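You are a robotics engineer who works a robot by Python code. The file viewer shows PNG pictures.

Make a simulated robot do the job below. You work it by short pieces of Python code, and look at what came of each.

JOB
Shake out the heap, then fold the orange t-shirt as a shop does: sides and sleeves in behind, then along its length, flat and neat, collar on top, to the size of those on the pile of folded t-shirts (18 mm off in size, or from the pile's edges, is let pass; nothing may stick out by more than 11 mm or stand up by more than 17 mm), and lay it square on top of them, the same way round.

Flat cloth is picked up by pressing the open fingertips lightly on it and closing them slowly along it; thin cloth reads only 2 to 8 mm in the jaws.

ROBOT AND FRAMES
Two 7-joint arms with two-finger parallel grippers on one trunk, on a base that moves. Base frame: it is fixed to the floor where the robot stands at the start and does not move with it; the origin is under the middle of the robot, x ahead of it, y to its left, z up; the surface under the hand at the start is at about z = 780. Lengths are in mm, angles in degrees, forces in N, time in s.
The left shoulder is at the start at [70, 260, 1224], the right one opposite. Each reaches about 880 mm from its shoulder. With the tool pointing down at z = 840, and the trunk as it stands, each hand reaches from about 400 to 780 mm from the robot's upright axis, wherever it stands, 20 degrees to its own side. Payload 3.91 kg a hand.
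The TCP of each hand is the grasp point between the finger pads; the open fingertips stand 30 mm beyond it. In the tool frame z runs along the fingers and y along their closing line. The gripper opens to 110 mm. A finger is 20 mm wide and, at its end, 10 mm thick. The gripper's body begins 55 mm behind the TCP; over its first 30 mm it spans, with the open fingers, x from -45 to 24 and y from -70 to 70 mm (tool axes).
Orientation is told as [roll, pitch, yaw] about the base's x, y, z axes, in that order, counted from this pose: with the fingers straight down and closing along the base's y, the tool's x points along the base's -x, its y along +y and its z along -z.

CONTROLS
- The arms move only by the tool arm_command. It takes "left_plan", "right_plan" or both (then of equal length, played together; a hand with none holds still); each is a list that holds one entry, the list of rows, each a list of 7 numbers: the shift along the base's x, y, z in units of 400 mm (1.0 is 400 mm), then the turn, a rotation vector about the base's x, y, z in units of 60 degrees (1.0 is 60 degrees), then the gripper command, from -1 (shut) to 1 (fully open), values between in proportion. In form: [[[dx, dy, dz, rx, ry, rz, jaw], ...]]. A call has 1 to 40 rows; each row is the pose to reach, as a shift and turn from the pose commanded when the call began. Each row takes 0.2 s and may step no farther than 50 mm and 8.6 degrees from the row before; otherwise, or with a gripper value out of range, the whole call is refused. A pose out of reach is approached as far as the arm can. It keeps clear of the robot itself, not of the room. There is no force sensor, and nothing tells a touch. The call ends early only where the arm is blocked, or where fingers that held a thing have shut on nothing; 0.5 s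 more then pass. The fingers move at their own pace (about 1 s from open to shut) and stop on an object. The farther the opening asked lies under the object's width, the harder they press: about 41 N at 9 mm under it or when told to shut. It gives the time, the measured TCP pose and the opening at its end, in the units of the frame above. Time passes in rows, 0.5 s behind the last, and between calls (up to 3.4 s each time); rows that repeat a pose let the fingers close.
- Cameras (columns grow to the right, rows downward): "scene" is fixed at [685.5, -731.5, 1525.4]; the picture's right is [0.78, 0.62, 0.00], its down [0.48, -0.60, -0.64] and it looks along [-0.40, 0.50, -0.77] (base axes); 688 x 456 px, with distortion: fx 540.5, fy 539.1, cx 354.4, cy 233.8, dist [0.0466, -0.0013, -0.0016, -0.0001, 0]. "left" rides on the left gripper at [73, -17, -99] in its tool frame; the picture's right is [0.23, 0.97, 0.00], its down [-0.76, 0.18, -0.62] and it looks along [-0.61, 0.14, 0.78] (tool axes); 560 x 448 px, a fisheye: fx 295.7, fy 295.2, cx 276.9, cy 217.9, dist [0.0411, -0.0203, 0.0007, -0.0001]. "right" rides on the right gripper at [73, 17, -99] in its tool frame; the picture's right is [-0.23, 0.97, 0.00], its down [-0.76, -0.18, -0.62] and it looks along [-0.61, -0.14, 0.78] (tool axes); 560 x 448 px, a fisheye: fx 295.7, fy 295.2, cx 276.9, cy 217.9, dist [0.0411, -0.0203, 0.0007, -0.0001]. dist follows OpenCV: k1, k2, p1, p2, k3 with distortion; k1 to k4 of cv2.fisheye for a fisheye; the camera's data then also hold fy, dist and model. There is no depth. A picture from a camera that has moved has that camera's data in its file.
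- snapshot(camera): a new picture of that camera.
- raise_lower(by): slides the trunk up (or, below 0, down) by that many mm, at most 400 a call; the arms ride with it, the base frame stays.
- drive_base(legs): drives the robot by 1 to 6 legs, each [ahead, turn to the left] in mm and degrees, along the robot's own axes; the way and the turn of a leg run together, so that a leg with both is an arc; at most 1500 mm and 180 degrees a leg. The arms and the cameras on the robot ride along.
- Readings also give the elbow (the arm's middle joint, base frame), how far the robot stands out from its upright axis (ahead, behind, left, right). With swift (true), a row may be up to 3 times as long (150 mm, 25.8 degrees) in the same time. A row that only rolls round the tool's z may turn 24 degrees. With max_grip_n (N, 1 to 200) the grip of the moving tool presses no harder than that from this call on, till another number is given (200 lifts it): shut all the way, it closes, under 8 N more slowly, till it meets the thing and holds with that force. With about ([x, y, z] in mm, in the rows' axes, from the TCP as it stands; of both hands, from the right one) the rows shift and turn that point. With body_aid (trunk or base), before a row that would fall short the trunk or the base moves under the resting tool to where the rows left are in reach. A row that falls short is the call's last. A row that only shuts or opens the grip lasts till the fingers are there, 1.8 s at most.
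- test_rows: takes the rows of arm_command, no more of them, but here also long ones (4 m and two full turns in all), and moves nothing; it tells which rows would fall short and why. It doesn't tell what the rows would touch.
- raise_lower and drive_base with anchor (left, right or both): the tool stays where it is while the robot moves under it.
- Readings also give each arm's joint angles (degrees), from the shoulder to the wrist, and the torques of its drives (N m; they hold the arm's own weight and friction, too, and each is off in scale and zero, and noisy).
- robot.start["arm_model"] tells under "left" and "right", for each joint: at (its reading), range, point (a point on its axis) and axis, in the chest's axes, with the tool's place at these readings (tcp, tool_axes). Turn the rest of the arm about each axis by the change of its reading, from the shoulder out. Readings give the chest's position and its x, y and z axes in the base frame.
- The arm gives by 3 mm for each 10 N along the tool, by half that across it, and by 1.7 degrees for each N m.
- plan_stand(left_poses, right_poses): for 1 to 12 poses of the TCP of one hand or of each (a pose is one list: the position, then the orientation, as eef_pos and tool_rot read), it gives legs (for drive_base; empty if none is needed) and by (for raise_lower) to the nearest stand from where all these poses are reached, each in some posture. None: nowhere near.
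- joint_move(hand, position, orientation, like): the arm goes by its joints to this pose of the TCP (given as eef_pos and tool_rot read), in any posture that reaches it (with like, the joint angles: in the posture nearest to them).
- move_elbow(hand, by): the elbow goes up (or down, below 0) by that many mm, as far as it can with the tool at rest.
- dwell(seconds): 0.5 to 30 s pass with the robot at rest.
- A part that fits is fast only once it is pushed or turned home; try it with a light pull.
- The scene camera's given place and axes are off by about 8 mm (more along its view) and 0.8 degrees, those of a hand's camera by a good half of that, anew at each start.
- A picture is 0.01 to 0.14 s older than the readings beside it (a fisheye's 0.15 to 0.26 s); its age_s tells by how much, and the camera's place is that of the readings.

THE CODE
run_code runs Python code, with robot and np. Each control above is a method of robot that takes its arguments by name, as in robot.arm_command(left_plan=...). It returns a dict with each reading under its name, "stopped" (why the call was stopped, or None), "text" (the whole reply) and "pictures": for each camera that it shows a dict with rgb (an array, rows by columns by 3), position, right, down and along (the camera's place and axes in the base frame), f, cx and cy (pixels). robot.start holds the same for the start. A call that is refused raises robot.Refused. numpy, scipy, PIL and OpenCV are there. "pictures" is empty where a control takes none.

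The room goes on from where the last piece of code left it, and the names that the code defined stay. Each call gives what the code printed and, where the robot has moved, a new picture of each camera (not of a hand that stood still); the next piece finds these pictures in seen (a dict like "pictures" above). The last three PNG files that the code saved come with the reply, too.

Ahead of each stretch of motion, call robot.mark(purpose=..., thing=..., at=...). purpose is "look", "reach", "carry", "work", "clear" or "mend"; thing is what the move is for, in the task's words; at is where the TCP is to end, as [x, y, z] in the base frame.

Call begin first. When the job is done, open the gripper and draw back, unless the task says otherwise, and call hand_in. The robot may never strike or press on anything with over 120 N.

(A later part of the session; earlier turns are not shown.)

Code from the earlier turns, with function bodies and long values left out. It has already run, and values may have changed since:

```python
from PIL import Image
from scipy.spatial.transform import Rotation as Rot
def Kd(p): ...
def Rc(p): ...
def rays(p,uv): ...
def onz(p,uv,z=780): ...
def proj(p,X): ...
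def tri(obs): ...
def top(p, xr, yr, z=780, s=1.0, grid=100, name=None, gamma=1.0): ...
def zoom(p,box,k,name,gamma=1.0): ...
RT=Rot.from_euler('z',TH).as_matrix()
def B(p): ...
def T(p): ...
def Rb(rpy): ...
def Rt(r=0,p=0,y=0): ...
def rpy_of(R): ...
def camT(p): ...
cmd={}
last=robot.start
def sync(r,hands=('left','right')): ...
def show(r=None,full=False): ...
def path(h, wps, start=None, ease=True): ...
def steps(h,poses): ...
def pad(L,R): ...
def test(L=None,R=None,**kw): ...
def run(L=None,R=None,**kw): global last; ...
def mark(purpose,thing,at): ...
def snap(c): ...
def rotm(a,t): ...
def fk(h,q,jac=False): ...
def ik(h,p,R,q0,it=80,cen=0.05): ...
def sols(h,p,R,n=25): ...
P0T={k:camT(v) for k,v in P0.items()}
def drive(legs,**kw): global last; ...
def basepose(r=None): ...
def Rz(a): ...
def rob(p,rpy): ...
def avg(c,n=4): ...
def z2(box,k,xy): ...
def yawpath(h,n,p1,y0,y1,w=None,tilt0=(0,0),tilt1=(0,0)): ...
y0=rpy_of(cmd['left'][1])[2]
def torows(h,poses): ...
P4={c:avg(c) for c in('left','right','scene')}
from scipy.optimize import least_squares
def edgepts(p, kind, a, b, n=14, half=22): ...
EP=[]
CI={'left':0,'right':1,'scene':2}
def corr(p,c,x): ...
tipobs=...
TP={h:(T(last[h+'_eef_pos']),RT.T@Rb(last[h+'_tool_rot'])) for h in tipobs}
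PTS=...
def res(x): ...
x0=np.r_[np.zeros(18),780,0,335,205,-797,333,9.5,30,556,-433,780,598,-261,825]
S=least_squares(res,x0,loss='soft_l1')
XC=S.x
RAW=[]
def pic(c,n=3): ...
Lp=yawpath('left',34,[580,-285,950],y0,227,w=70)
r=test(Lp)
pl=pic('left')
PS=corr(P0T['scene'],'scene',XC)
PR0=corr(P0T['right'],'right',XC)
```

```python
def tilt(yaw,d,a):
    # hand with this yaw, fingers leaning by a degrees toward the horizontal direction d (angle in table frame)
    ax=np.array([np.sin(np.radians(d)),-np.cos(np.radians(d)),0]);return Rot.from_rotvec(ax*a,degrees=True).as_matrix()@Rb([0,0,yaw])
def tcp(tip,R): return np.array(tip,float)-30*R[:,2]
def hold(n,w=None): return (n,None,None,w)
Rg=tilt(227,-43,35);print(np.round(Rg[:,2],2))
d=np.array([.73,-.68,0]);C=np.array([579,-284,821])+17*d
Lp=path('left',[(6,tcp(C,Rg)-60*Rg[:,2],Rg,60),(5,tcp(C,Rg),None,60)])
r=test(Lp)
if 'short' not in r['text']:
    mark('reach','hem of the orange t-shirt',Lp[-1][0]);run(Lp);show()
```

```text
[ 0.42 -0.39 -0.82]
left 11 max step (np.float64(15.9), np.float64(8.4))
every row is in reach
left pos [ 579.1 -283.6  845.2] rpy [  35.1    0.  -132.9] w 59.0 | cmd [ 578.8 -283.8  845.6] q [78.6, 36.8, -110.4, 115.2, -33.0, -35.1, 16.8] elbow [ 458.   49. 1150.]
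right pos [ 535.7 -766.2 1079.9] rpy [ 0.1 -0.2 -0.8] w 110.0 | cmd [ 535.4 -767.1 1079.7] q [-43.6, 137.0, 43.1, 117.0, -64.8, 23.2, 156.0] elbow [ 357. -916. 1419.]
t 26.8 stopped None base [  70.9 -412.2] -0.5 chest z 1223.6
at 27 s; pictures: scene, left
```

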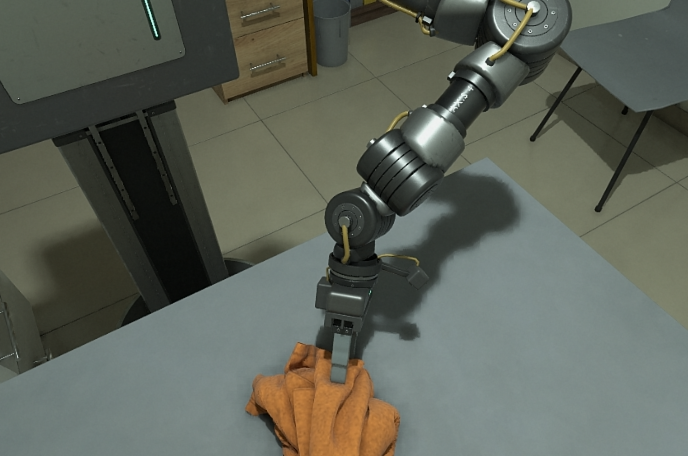

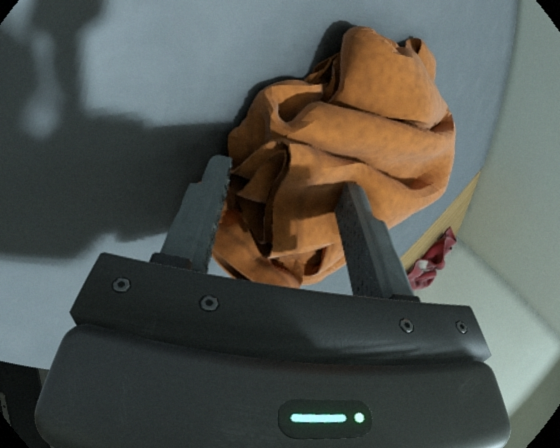

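```python
pl=pic('left');zoom(pl,(190,90,390,290),5,'a.png',.7)
```

```text
at 27 s; pictures: a.png
```

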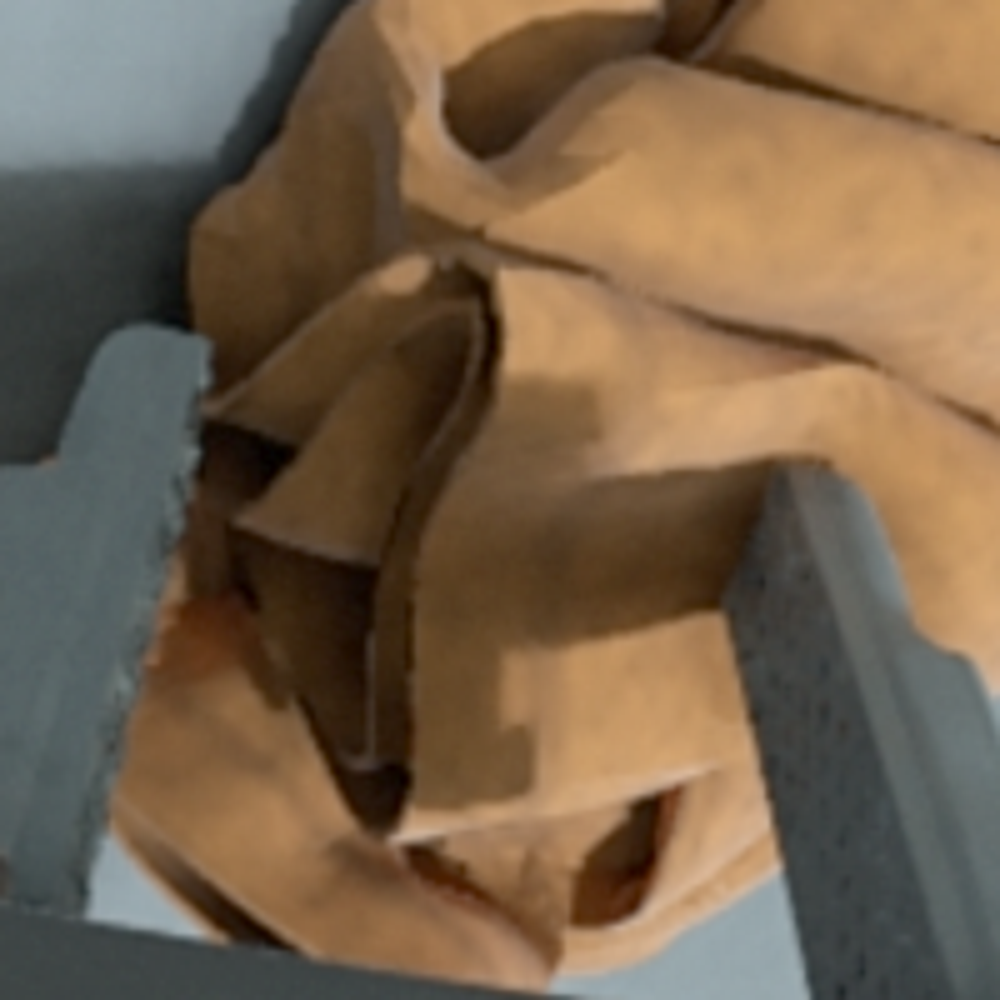

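```python
Lc=path('left',[hold(5,0),hold(2)])
Lp=path('left',[(5,cmd['left'][0]+[0,0,110],None,0),(15,[540,-290,1340],tilt(227,-43,60),0)],start=Lc[-1])
Rp=path('right',[(20,[500,-640,1080],tilt(90,90,45),80)])
print(steps('right',Rp));r=test(Lp,Rp)
```

```text
(np.float64(9.9), np.float64(7.4))
left 20 max step (np.float64(34.4), np.float64(2.5))
right 20 max step (np.float64(9.9), np.float64(7.4))
every row is in reach
at 27 s; pictures: scene
```

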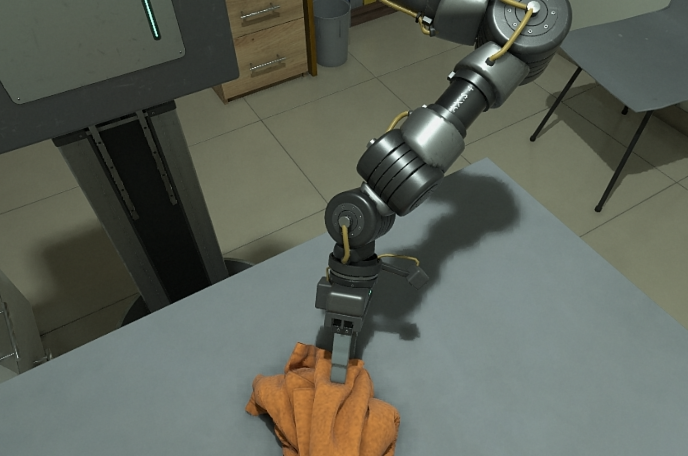

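```python
Rp=path('right',[(22,[500,-660,1090],tilt(90,90,65),80)])
r=test(Lp,Rp)
if 'short' not in r['text']:
    mark('reach','hem of the orange t-shirt',cmd['left'][0]);run(Lc);show()
    mark('work','shake out the heap',Lp[-1][0]);run(Lp,Rp);show()
```

```text
left 22 max step (np.float64(34.4), np.float64(2.5))
right 22 max step (np.float64(7.7), np.float64(7.3))
every row is in reach
left pos [ 578.7 -283.1  845.8] rpy [  34.9    0.  -132.9] w 3.8 | cmd [ 578.8 -283.8  845.6] q [78.7, 36.9, -110.3, 115.3, -33.3, -35.1, 17.0] elbow [ 458.   50. 1150.]
right pos [ 535.8 -766.3 1079.7] rpy [ 0.1 -0.2 -0.8] w 110.0 | cmd [ 535.4 -767.1 1079.7] q [-43.6, 137.0, 43.0, 117.0, -64.8, 23.2, 156.0] elbow [ 358. -916. 1419.]
t 30.1 stopped None base [  70.9 -412.2] -0.5 chest z 1223.6
left pos [ 540.  -289.6 1340. ] rpy [ 6.000e+01  1.000e-01 -1.328e+02] w 3.8 | cmd [ 540. -290. 1340.] q [135.2, 45.7, -85.9, 131.0, -57.0, -0.5, 59.1] elbow [ 347.   97. 1429.]
right pos [ 499.9 -659.  1089.9] rpy [  0.  -65.2  89.8] w 81.1 | cmd [ 500. -660. 1090.] q [-53.8, 112.6, 36.7, 121.4, -7.8, 38.2, 70.8] elbow [  285. -1015.  1300.]
t 35.0 stopped None base [  70.9 -412.2] -0.5 chest z 1224.2
at 35 s; pictures: scene, right, left
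```

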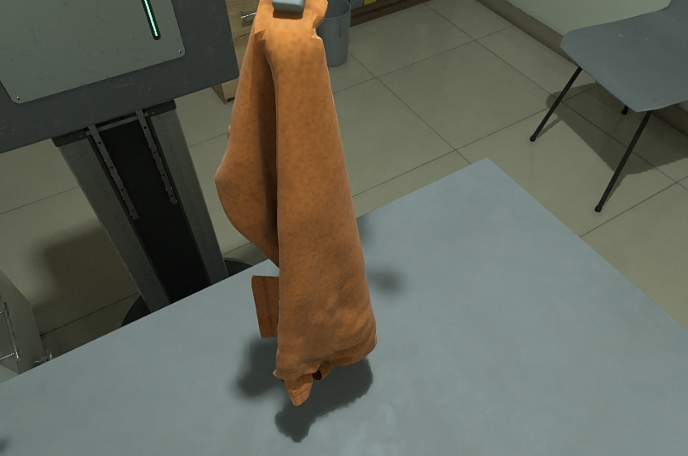

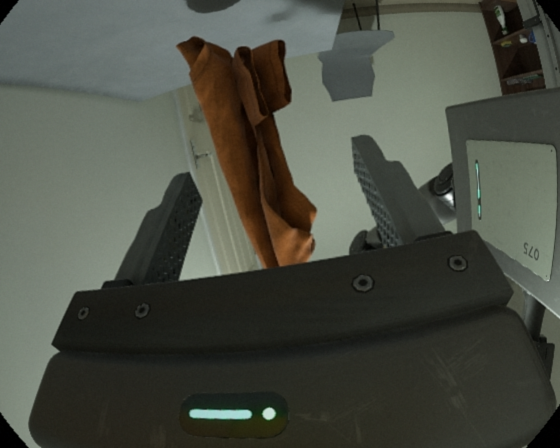

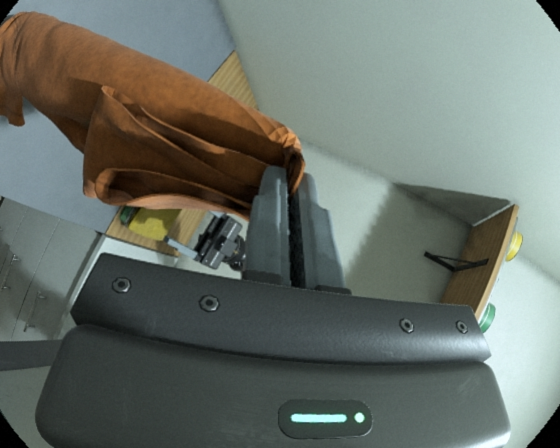

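```python
pl=pic('left');pr=pic('right');ps=pic('scene')
zoom(ps,(190,0,410,420),3,'a.png',.7)
im=Image.fromarray((255*(pr['rgb']/255.)**.6).astype(np.uint8)).crop((160,20,340,280));im.resize((900,1300),Image.BICUBIC).rotate(180).save('b.png')
zoom(pl,(0,0,330,240),4,'c.png',.7)
```

```text
at 39 s; pictures: a.png, b.png, c.png
```

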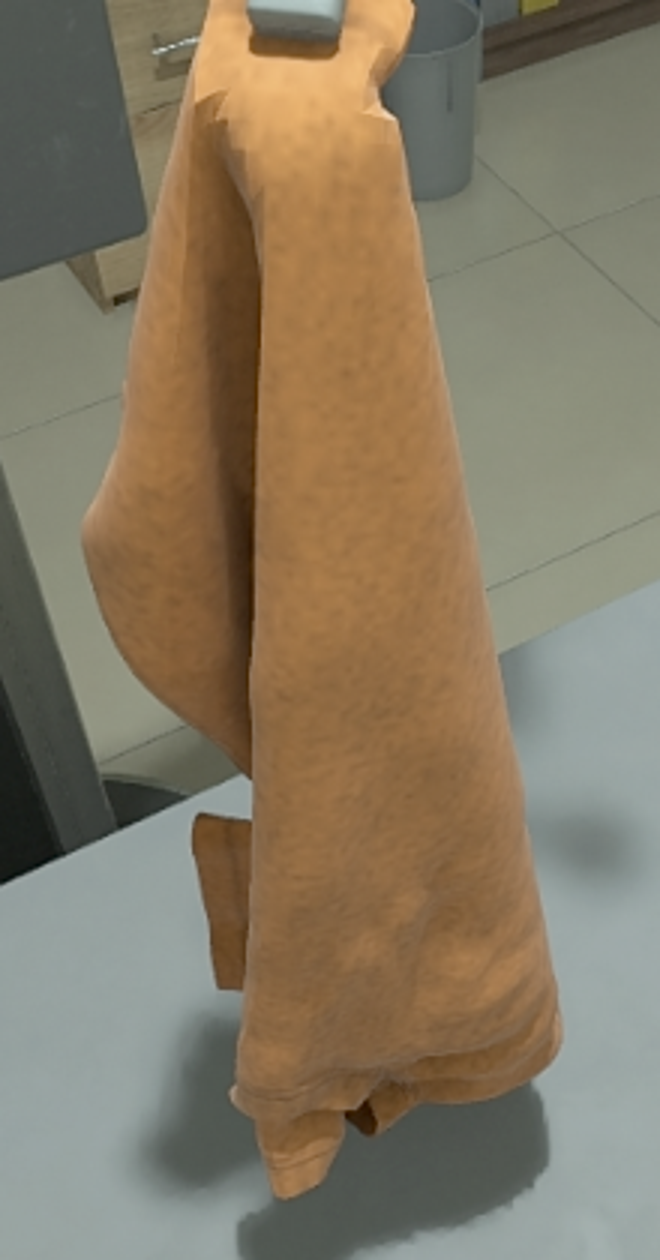

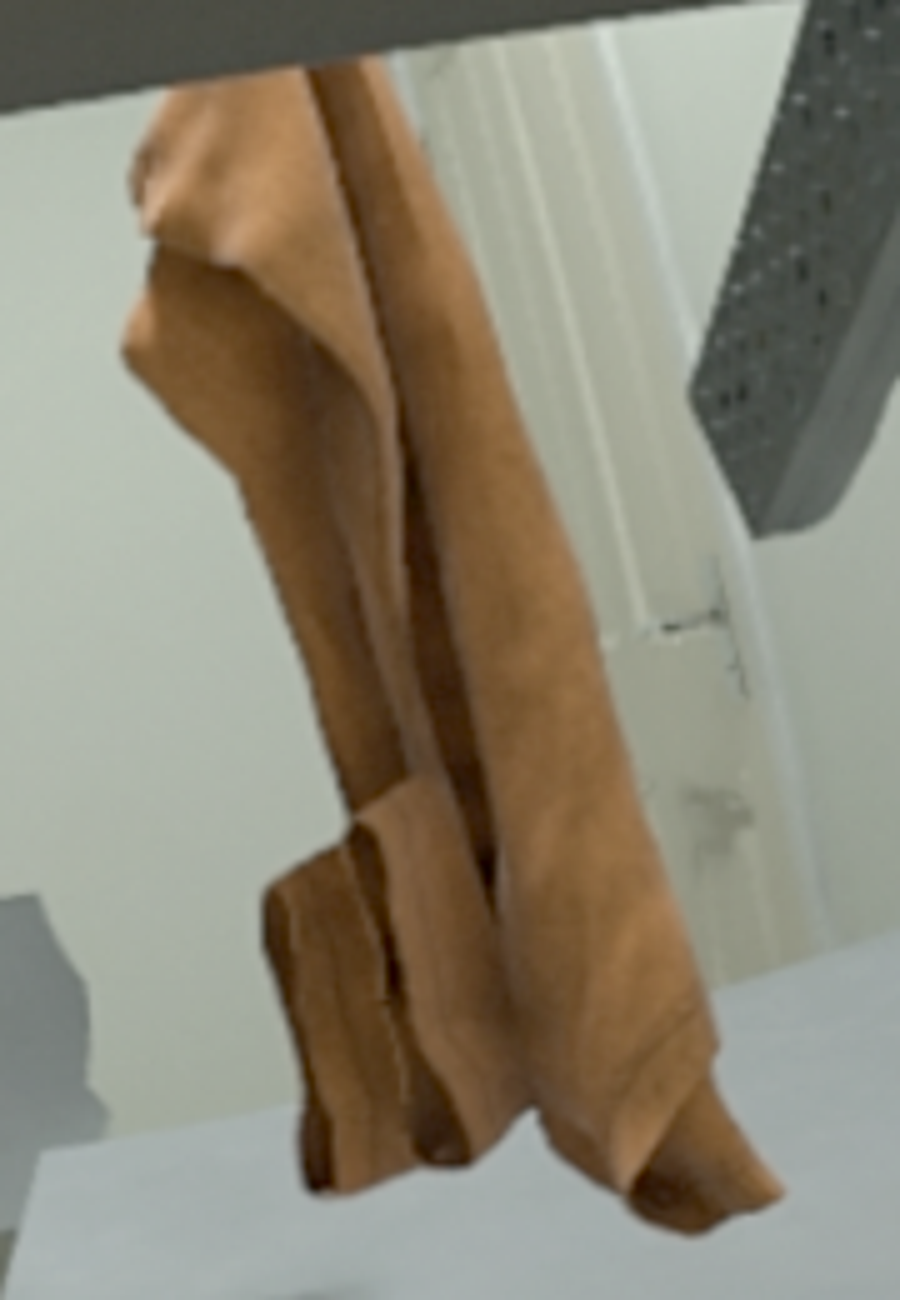

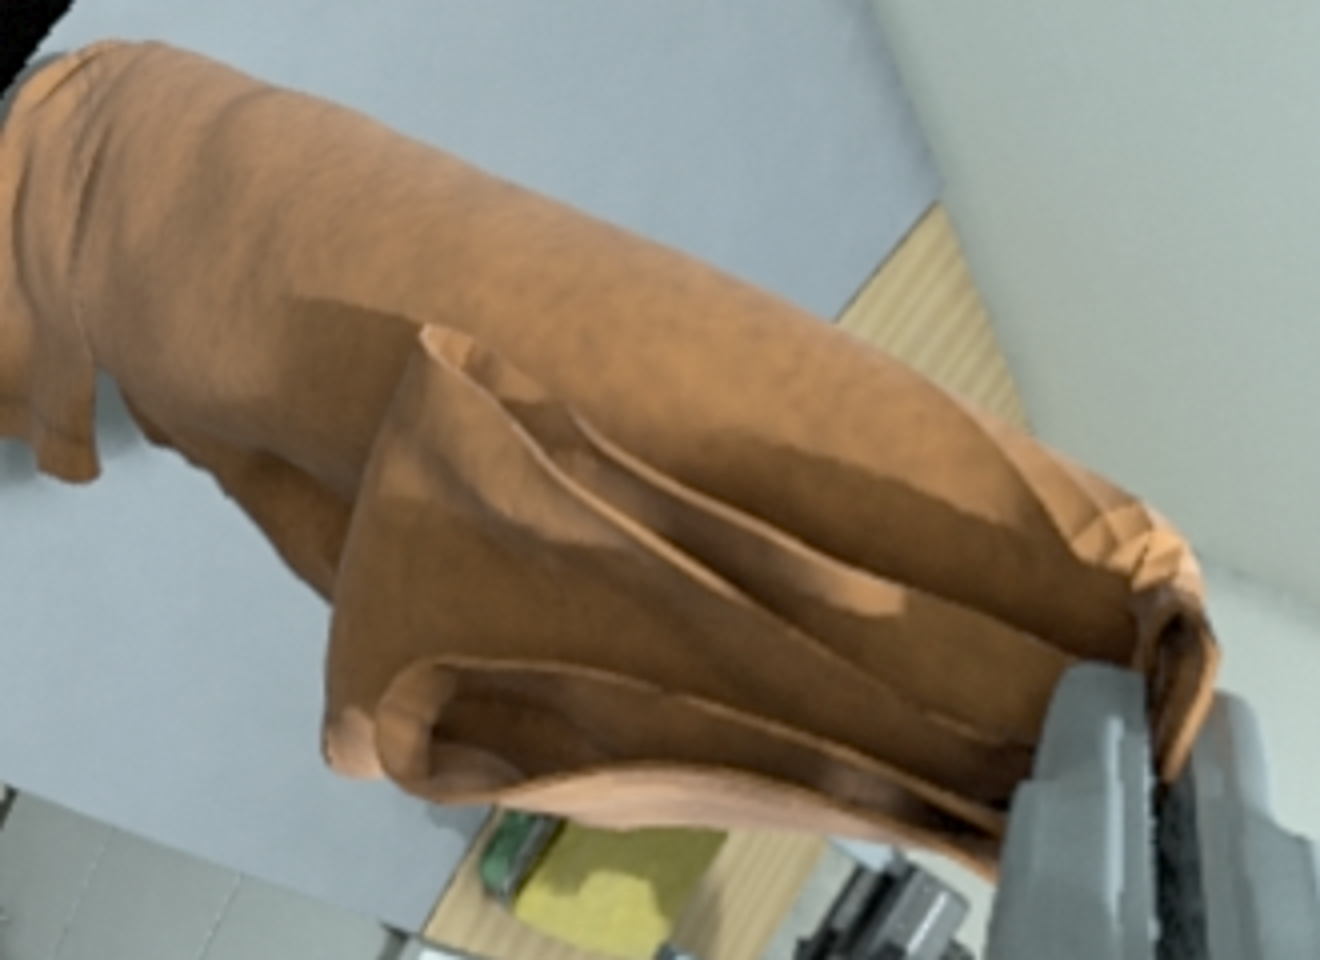

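```python
def rr(x,y): return z2((160,20),5,(899-x,1299-y))
def ll(x,y): return z2((0,0),4,(x,y))
def ss(x,y): return z2((190,0),3,(x,y))
for nm,a in(('l1',ll(428,330)),('l2',ll(385,720)),('l3',ll(335,760))):
    for nn,b in(('r1',rr(150,225)),('r1b',rr(230,265)),('r1c',rr(135,170)),('r2',rr(125,345))):
        print(nm,nn,tri([(pl,a),(pr,b)]))
    print(nm,'s',tri([(pl,a),(ps,ss(82,535))]))
print('collar tip',tri([(pr,rr(785,1190)),(ps,ss(285,1198))]))
print('sleeve',tri([(pr,rr(265,890)),(ps,ss(195,815))]),tri([(pr,rr(350,825)),(ps,ss(195,815))]))
print('shelf',np.round(rays(pl,[(518,205),(490,290),(390,183)]),2),pl['position'])
d=rays(pl,[(390,183),(430,253),(518,205)]);print(pl['position']+d*((1020-pl['position'][0])/d[:,0])[:,None])
```

```text
l1 r1 (array([ 528.39685384, -232.99157722, 1247.84717757]), [17.9, 17.9])
l1 r1b (array([ 544.63680405, -254.24704803, 1217.29862762]), [8.5, 8.5])
l1 r1c (array([ 524.90034872, -216.06188443, 1276.68577119]), [15.1, 15.1])
l1 r2 (array([ 523.95414403, -260.70025863, 1199.10578439]), [32.6, 32.6])
l1 s (array([ 545.52888157, -340.11292081, 1159.33636778]), [47.2, 47.2])
l2 r1 (array([ 505.8427868 , -287.56922132, 1224.64141029]), [2.6, 2.6])
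l2 r1b (array([ 515.48903348, -311.07629297, 1198.3402022 ]), [15.0, 15.0])
l2 r1c (array([ 507.33262163, -262.17865685, 1254.77709906]), [0.9, 0.9])
l2 r2 (array([ 494.4192278 , -331.56275206, 1173.02041832]), [3.4, 3.4])
l2 s (array([ 490.02503768, -365.79431931, 1139.62662588]), [6.3, 6.3])
l3 r1 (array([ 501.95304205, -279.33164322, 1228.18128798]), [7.0, 7.0])
l3 r1b (array([ 511.29363009, -300.52538337, 1203.01795917]), [20.4, 20.4])
l3 r1c (array([ 504.24953496, -255.372491  , 1257.91982637]), [4.4, 4.4])
l3 r2 (array([ 488.77095955, -322.21805233, 1176.03446207]), [2.5, 2.5])
l3 s (array([ 475.75162571, -364.56856552, 1128.97413849]), [3.7, 3.7])
collar tip (array([ 616.70764569, -391.42745739,  886.5532446 ]), [1.1, 1.1])
sleeve (array([ 501.4475387 , -360.18707705, 1002.50180595]), [4.6, 4.6]) (array([ 522.75798759, -365.03515615, 1020.15075763]), [2.3, 2.3])
shelf [[ 0.5  -0.78  0.39]
 [ 0.25 -0.87  0.44]
 [ 0.41 -0.91 -0.  ]] [ 518.85373021 -162.45266107 1372.96978149]
[[ 1020.         -1271.25633707  1369.20500621]
 [ 1020.         -1879.55720285  1773.42968643]
 [ 1020.          -948.02128821  1764.95458235]]
at 39 s; pictures: none, as the robot has not moved
```

```python
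Ra=tilt(258,-12,35);Rb_=tilt(258,-12,30)
Lp=path('left',[(10,[380,-340,1305],Ra,0),(4,[420,-350,1245],None,0),(4,[520,-360,1185],None,0),(12,[800,-370,890],Rb_,0)])
Rp=path('right',[(12,[480,-680,1060],tilt(90,90,25),80),(18,[480,-620,1020],tilt(90,90,0),80)])
r=test(Lp,Rp)
```

```text
left 30 max step (np.float64(45.3), np.float64(5.9))
right 30 max step (np.float64(5.7), np.float64(4.5))
right hand would fall short: row 28, 29, 30 (row 28: joint 1, 2 at its end (1 is at the shoulder); short by 3.0 mm and 1.0 degrees; another posture of the arm reaches the last pose; with body_aid the robot looks for a place from which the rows are in reach)
at 39 s; pictures: scene
```

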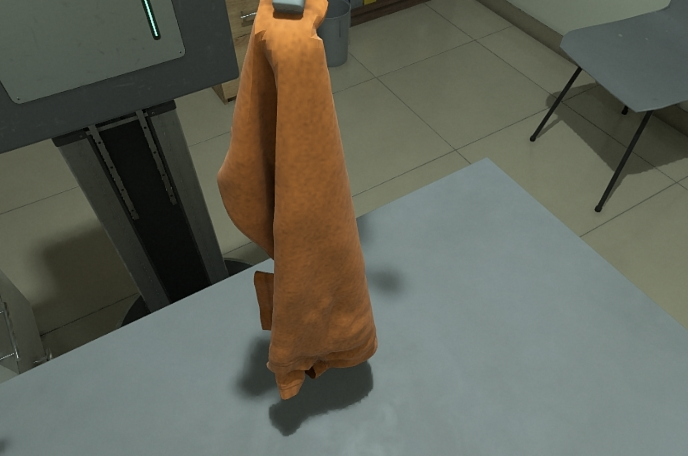

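```python
mark('work','spread the orange t-shirt on the table',Lp[-1][0]);run(Lp);show()
```

```text
left pos [ 799.8 -369.1  889.7] rpy [  30.     0.2 -102.2] w 3.8 | cmd [ 800. -370.  890.] q [91.5, -0.9, -123.1, 57.1, -43.5, -5.3, 52.6] elbow [ 523. -186. 1217.]
right pos [ 500.  -659.  1089.8] rpy [ -0.  -65.1  89.7] w 81.1 | cmd [ 500. -660. 1090.] q [-53.8, 112.6, 36.7, 121.4, -7.8, 38.2, 70.8] elbow [  285. -1015.  1300.]
t 45.1 stopped None base [  70.9 -412.2] -0.5 chest z 1224.0
at 45 s; pictures: scene, left
```

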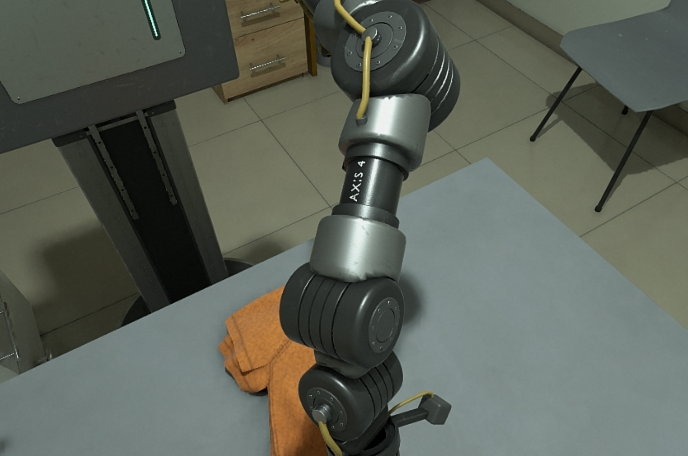

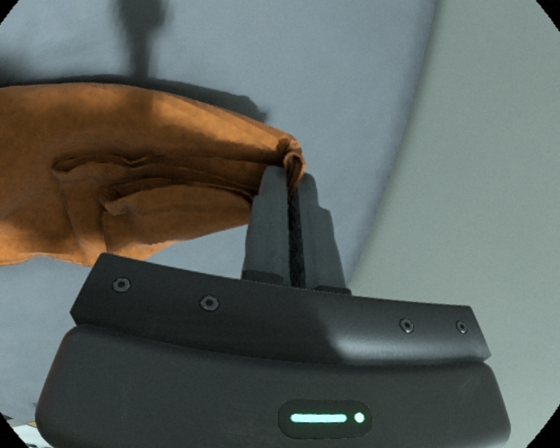

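```python
La=path('left',[(4,[825,-370,845],tilt(262,-8,35),0),hold(3,50)])
Lb=path('left',[(4,[780,-350,930],None,60),(10,[580,-250,1030],tilt(270,0,0),60)],start=La[-1])
r=test(La+Lb)
if 'short' not in r['text']:
    mark('clear','hem of the orange t-shirt',Lb[-1][0]);run(La+Lb);show()
```

```text
left 21 max step (np.float64(32.7), np.float64(5.3))
every row is in reach
left pos [ 580.5 -249.4 1030. ] rpy [ -0.2   0.  -90. ] w 60.7 | cmd [ 580. -250. 1030.] q [113.3, 22.0, -112.3, 106.5, -71.3, 17.2, 83.5] elbow [ 483.  -40. 1357.]
right pos [ 500.1 -659.2 1089.6] rpy [  0.  -65.2  89.7] w 81.1 | cmd [ 500. -660. 1090.] q [-53.8, 112.6, 36.7, 121.4, -7.8, 38.2, 70.8] elbow [  285. -1015.  1300.]
t 50.5 stopped None base [  70.9 -412.2] -0.5 chest z 1224.0
at 51 s; pictures: scene, left
```

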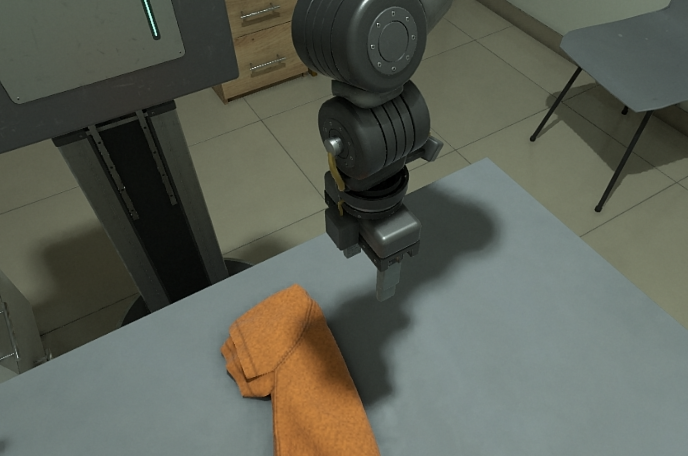

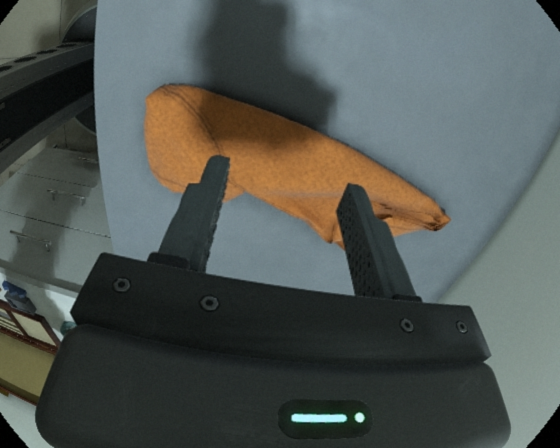

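```python
pl=pic('left');ps=pic('scene')
top(pl,(320,900),(-600,-200),z=792,s=1.8,grid=50,name='a.png',gamma=.8)
top(ps,(320,700),(-600,-200),z=792,s=2.5,grid=50,name='b.png',gamma=.8)
zoom(ps,(200,270,390,456),5,'c.png',.8)
```

```text
at 51 s; pictures: a.png, b.png, c.png
```

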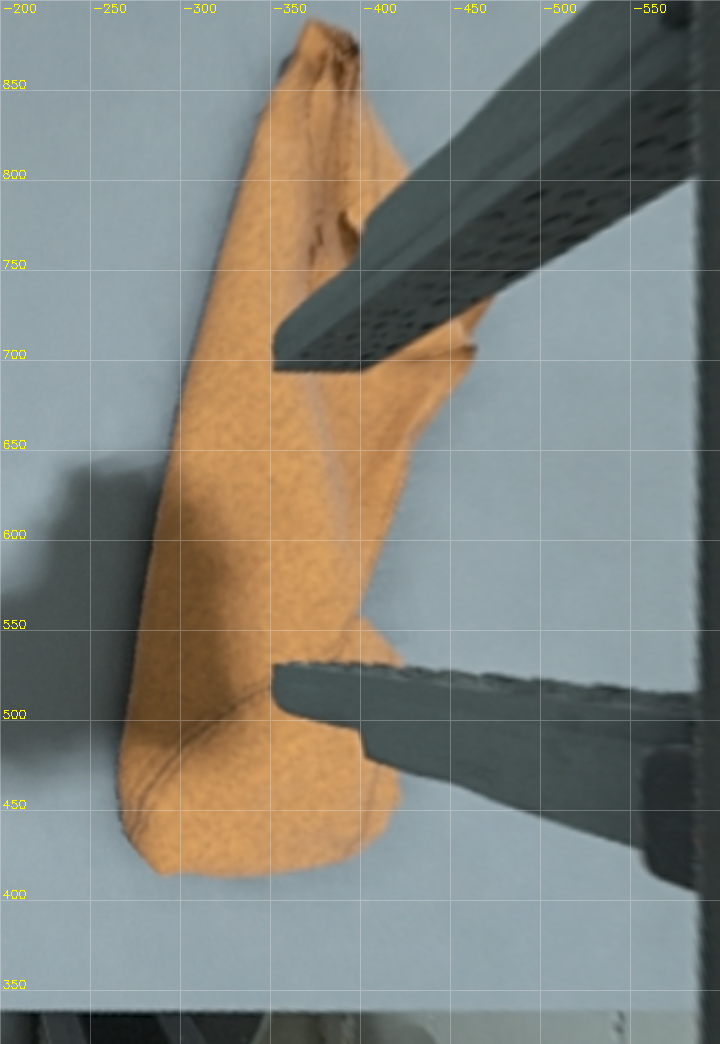

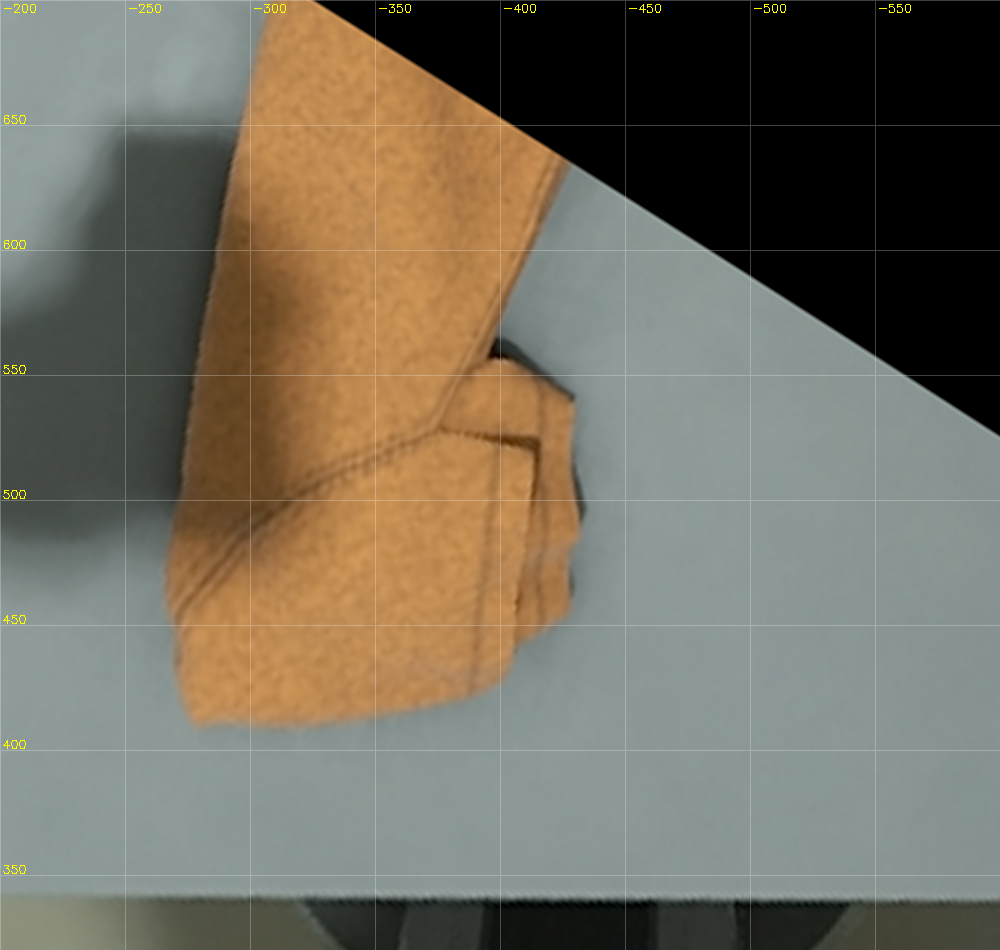

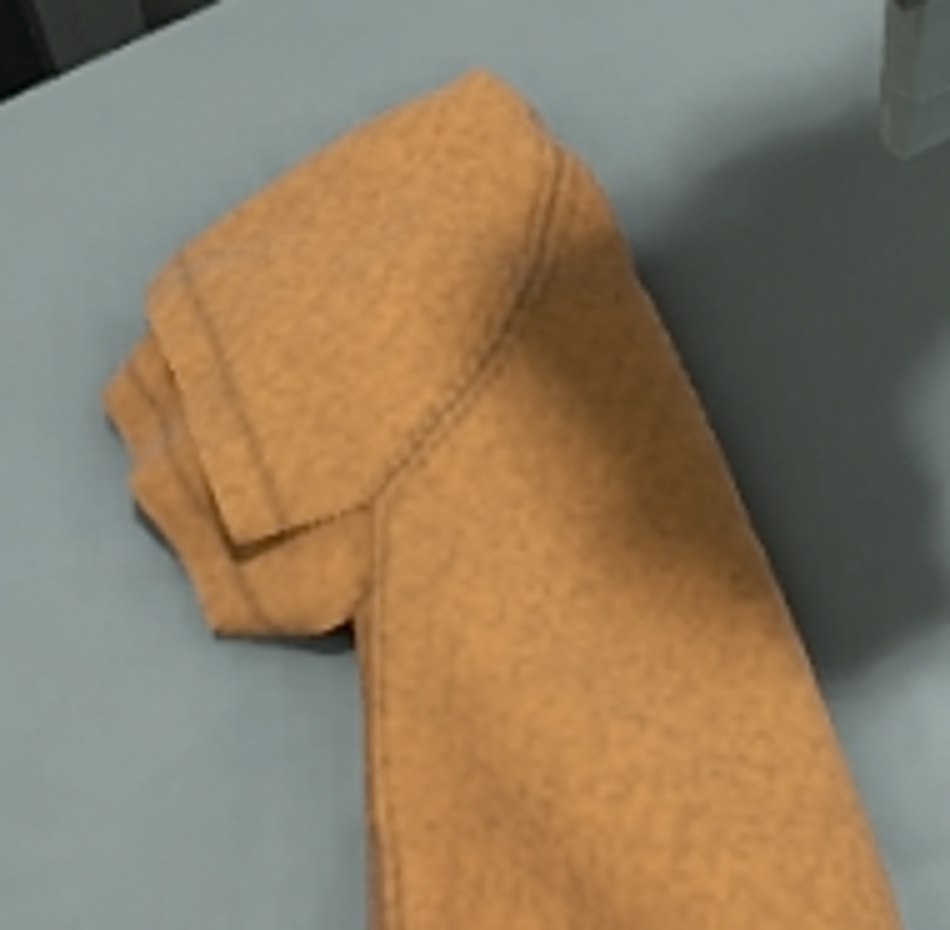

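```python
from scipy.ndimage import gaussian_filter, uniform_filter
def sweep(pa,pb,xr,yr,zs,win=25,s=1.0):
    sc=[]
    for z in zs:
        a=top(pa,xr,yr,z,s,0).astype(float).mean(2);b=top(pb,xr,yr,z,s,0).astype(float).mean(2)
        a=np.log(a+10);b=np.log(b+10)
        a=gaussian_filter(a,1.2*s)-gaussian_filter(a,4*s);b=gaussian_filter(b,1.2*s)-gaussian_filter(b,4*s)
        a=np.clip(a,-.04,.04);b=np.clip(b,-.04,.04)
        w=int(win*s);sc.append(uniform_filter(a*b,w)/np.sqrt(uniform_filter(a*a,w)*uniform_filter(b*b,w)+1e-12))
    sc=np.array(sc);return np.array(zs)[sc.argmax(0)],sc.max(0)
def ptab(H,Q,xr,yr,st=20,s=1.0,th=.35):
    ys=np.arange(yr[1]-st//2,yr[0],-st);print('     ',' '.join('%5d'%y for y in ys))
    for x in np.arange(xr[1]-st//2,xr[0],-st):
        print('%5d'%x,' '.join(('%5d'%H[int((xr[1]-x)*s),int((yr[1]-y)*s)] if Q[int((xr[1]-x)*s),int((yr[1]-y)*s)]>th else '    .') for y in ys))
pl=pic('left',6);ps=pic('scene',6)
H,Q=sweep(pl,ps,(400,640),(-440,-240),np.arange(778,840,1.),31);ptab(H,Q,(400,640),(-440,-240))
```

```text
-250  -270  -290  -310  -330  -350  -370  -390  -410  -430
  630   778   778   790   803   804   807   809     .   793     .
  610   779   789   789   804   802   808   809     .   794   793
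  590   778   789   789   805   803   805   809   800   799     .
  570   778   789   789   808   806   806   809     .     .   796
  550   778   790   790   811   810   808   809   803   791   793
  530   791   790   790   811   812   812     .     .     .     .
  510   789   790   809   813   813     .     .     .     .     .
  490   778     .   804   812   818   819     .     .     .     .
  470   784   807   807   814   818   818   816   811     .     .
  450   784   807   813   815   814   813   813   809   808   803
  430   780     .   817   816   813   810   804   806   785     .
  410   778     .   817     .   808   808   801   794   782     .
at 51 s; pictures: none, as the robot has not moved
```

```python
Rv=tilt(270,0,0)
La=path('left',[(6,[470,-335,880],Rv,48),(4,[452,-345,834],None,48)])
Lc=path('left',[hold(6,0),hold(1)],start=La[-1])
r=test(La)
if 'short' not in r['text']:
    mark('reach','left sleeve of the orange t-shirt',La[-1][0]);run(La+Lc);show()
```

```text
left 10 max step (np.float64(46.9), np.float64(0.0))
every row is in reach
left pos [ 451.9 -344.6  834.2] rpy [  0.    0.1 -90.1] w 4.2 | cmd [ 452. -345.  834.] q [89.1, 5.1, -118.2, 115.3, -64.6, -12.5, 108.0] elbow [ 525. -148. 1204.]
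right pos [ 500.  -659.5 1089.6] rpy [  0.  -65.2  89.7] w 81.1 | cmd [ 500. -660. 1090.] q [-53.9, 112.6, 36.7, 121.4, -7.8, 38.2, 70.8] elbow [  286. -1015.  1300.]
t 56.1 stopped None base [  70.9 -412.2] -0.5 chest z 1224.7
at 56 s; pictures: scene, left
```

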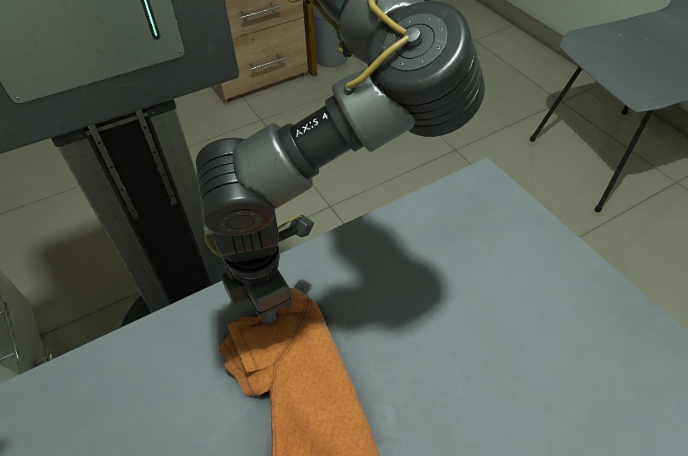

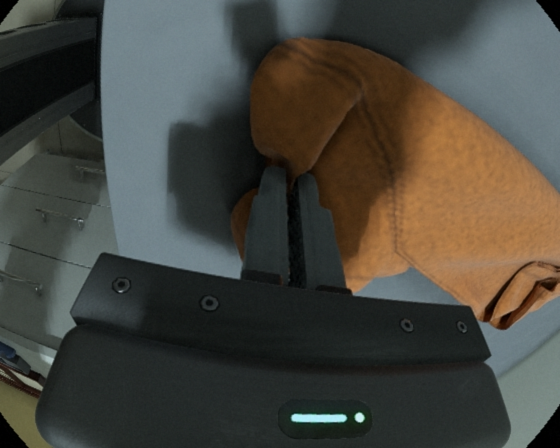

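```python
La=path('left',[(5,[450,-300,940],None,0),(5,[445,-190,950],None,0),(5,[440,-90,870],None,0)])
r=test(La)
if 'short' not in r['text']:
    mark('work','open out the left sleeve',La[-1][0]);run(La);show()
```

```text
left 15 max step (np.float64(34.1), np.float64(0.0))
every row is in reach
left pos [440.5 -88.7 869.9] rpy [ -0.1   0.  -90.1] w 4.2 | cmd [440. -90. 870.] q [96.4, 50.3, -123.0, 131.8, -65.8, -15.0, 77.4] elbow [ 409.  121. 1235.]
right pos [ 500.  -659.  1089.8] rpy [ -0.  -65.1  89.7] w 81.1 | cmd [ 500. -660. 1090.] q [-53.6, 112.6, 36.7, 121.5, -7.9, 38.3, 71.0] elbow [  285. -1015.  1299.]
t 60.0 stopped None base [  70.9 -412.2] -0.5 chest z 1222.8
at 60 s; pictures: scene, left
```

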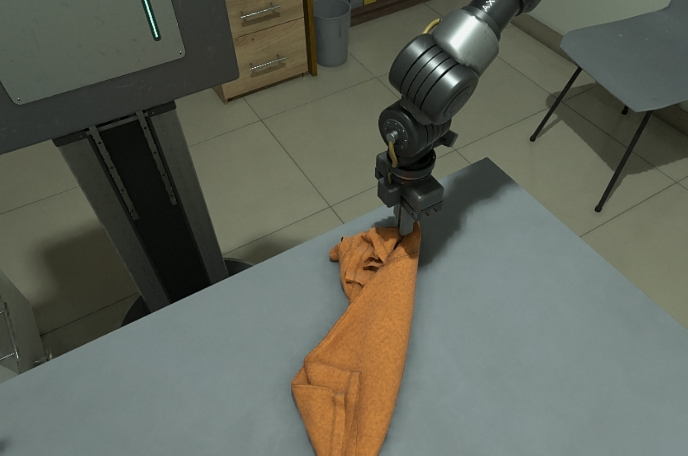

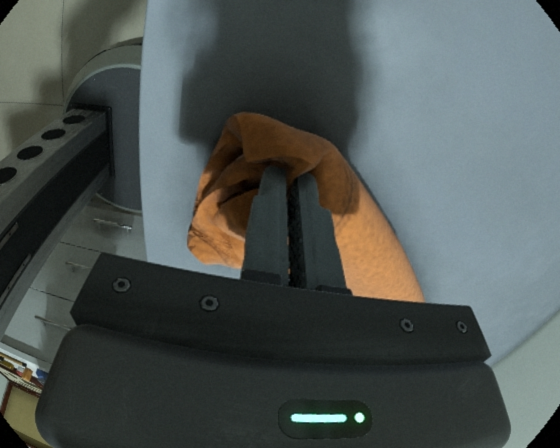

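```python
pl=pic('left');ps=pic('scene')
zoom(ps,(310,200,440,320),8,'a.png',.7)
zoom(pl,(170,90,440,310),4,'b.png',.6)
top(ps,(320,900),(-500,0),z=795,s=1.6,grid=50,name='c.png',gamma=.8);
```

```text
at 65 s; pictures: a.png, b.png, c.png
```

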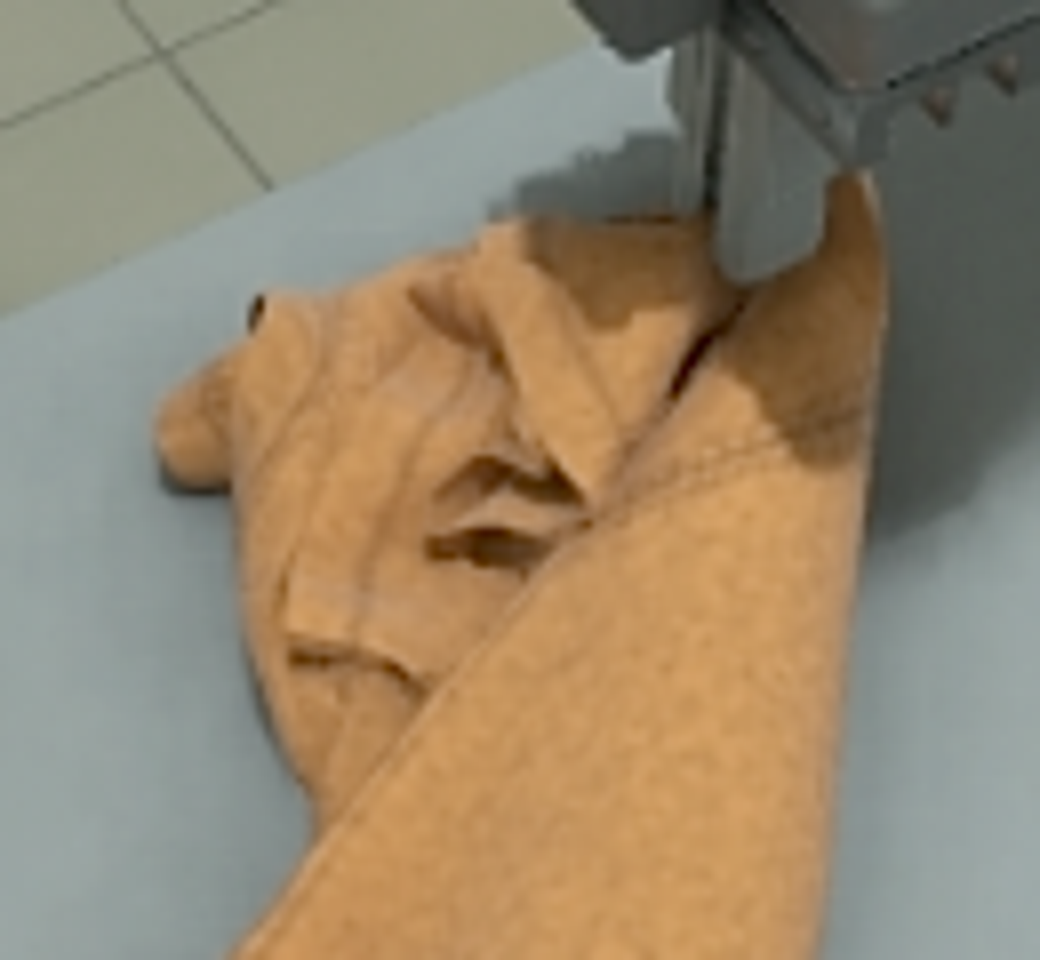

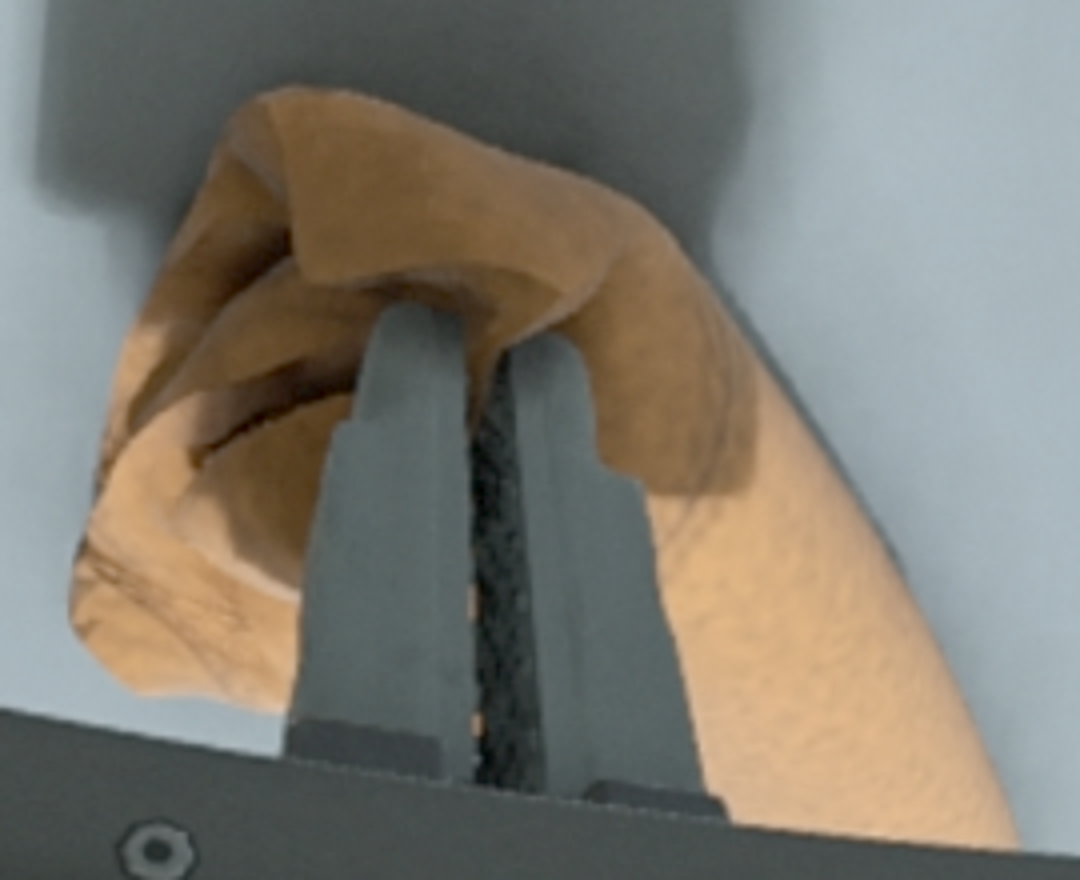

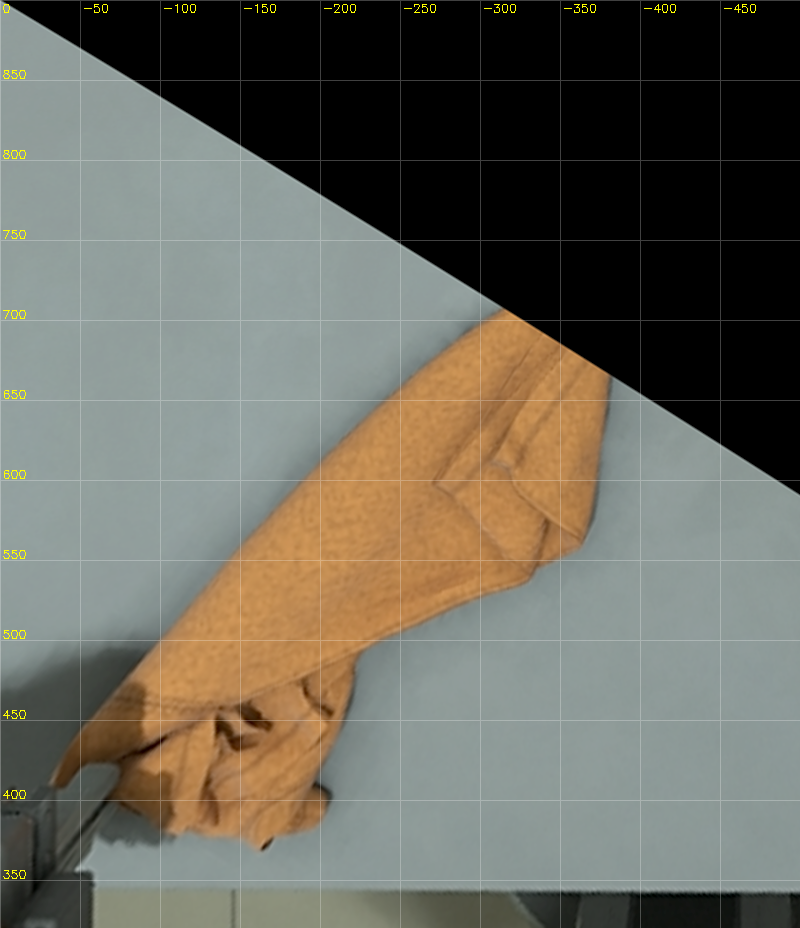

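```python
La=path('left',[(7,[480,-170,1060],None,0),(10,[540,-270,1325],tilt(270,-90,30),0)])
r=test(La)
if 'short' not in r['text']:
    mark('work','shake out the orange t-shirt',La[-1][0]);run(La);show()
```

```text
left 17 max step (np.float64(39.8), np.float64(4.4))
every row is in reach
left pos [ 540.5 -269.4 1325.4] rpy [  0.1 -29.7 -90.2] w 4.2 | cmd [ 540. -270. 1325.] q [138.2, 35.0, -99.3, 99.3, -65.4, 51.3, 85.3] elbow [ 369.   39. 1466.]
right pos [ 500.2 -659.4 1090. ] rpy [  0.1 -65.1  89.7] w 81.1 | cmd [ 500. -660. 1090.] q [-53.9, 112.6, 36.6, 121.4, -7.8, 38.3, 70.8] elbow [  285. -1015.  1301.]
t 72.0 stopped None base [  70.9 -412.2] -0.5 chest z 1224.8
at 72 s; pictures: scene, left
```

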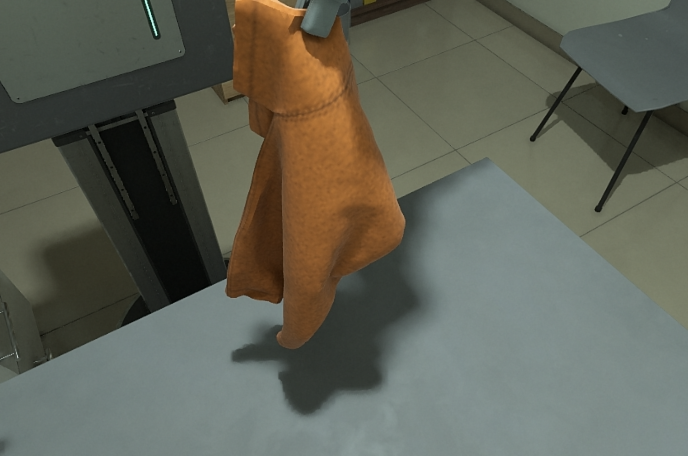

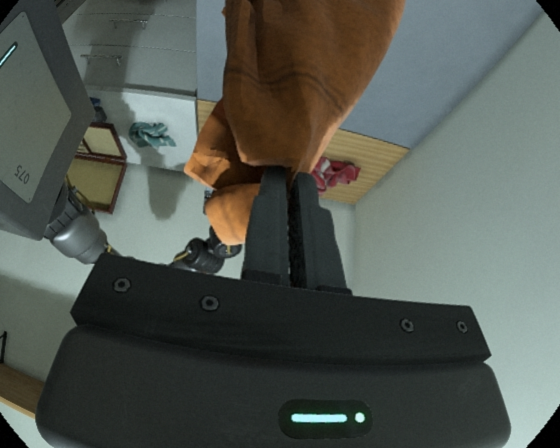

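```python
pl=pic('left');pr=pic('right');ps=pic('scene')
zoom(ps,(200,0,430,370),3,'a.png',.7)
im=Image.fromarray((255*(pr['rgb']/255.)**.55).astype(np.uint8)).crop((160,20,360,280));im.resize((1000,1300),Image.BICUBIC).rotate(180).save('b.png')
zoom(pl,(150,0,420,260),4,'c.png',.6)
```

```text
at 75 s; pictures: a.png, b.png, c.png
```

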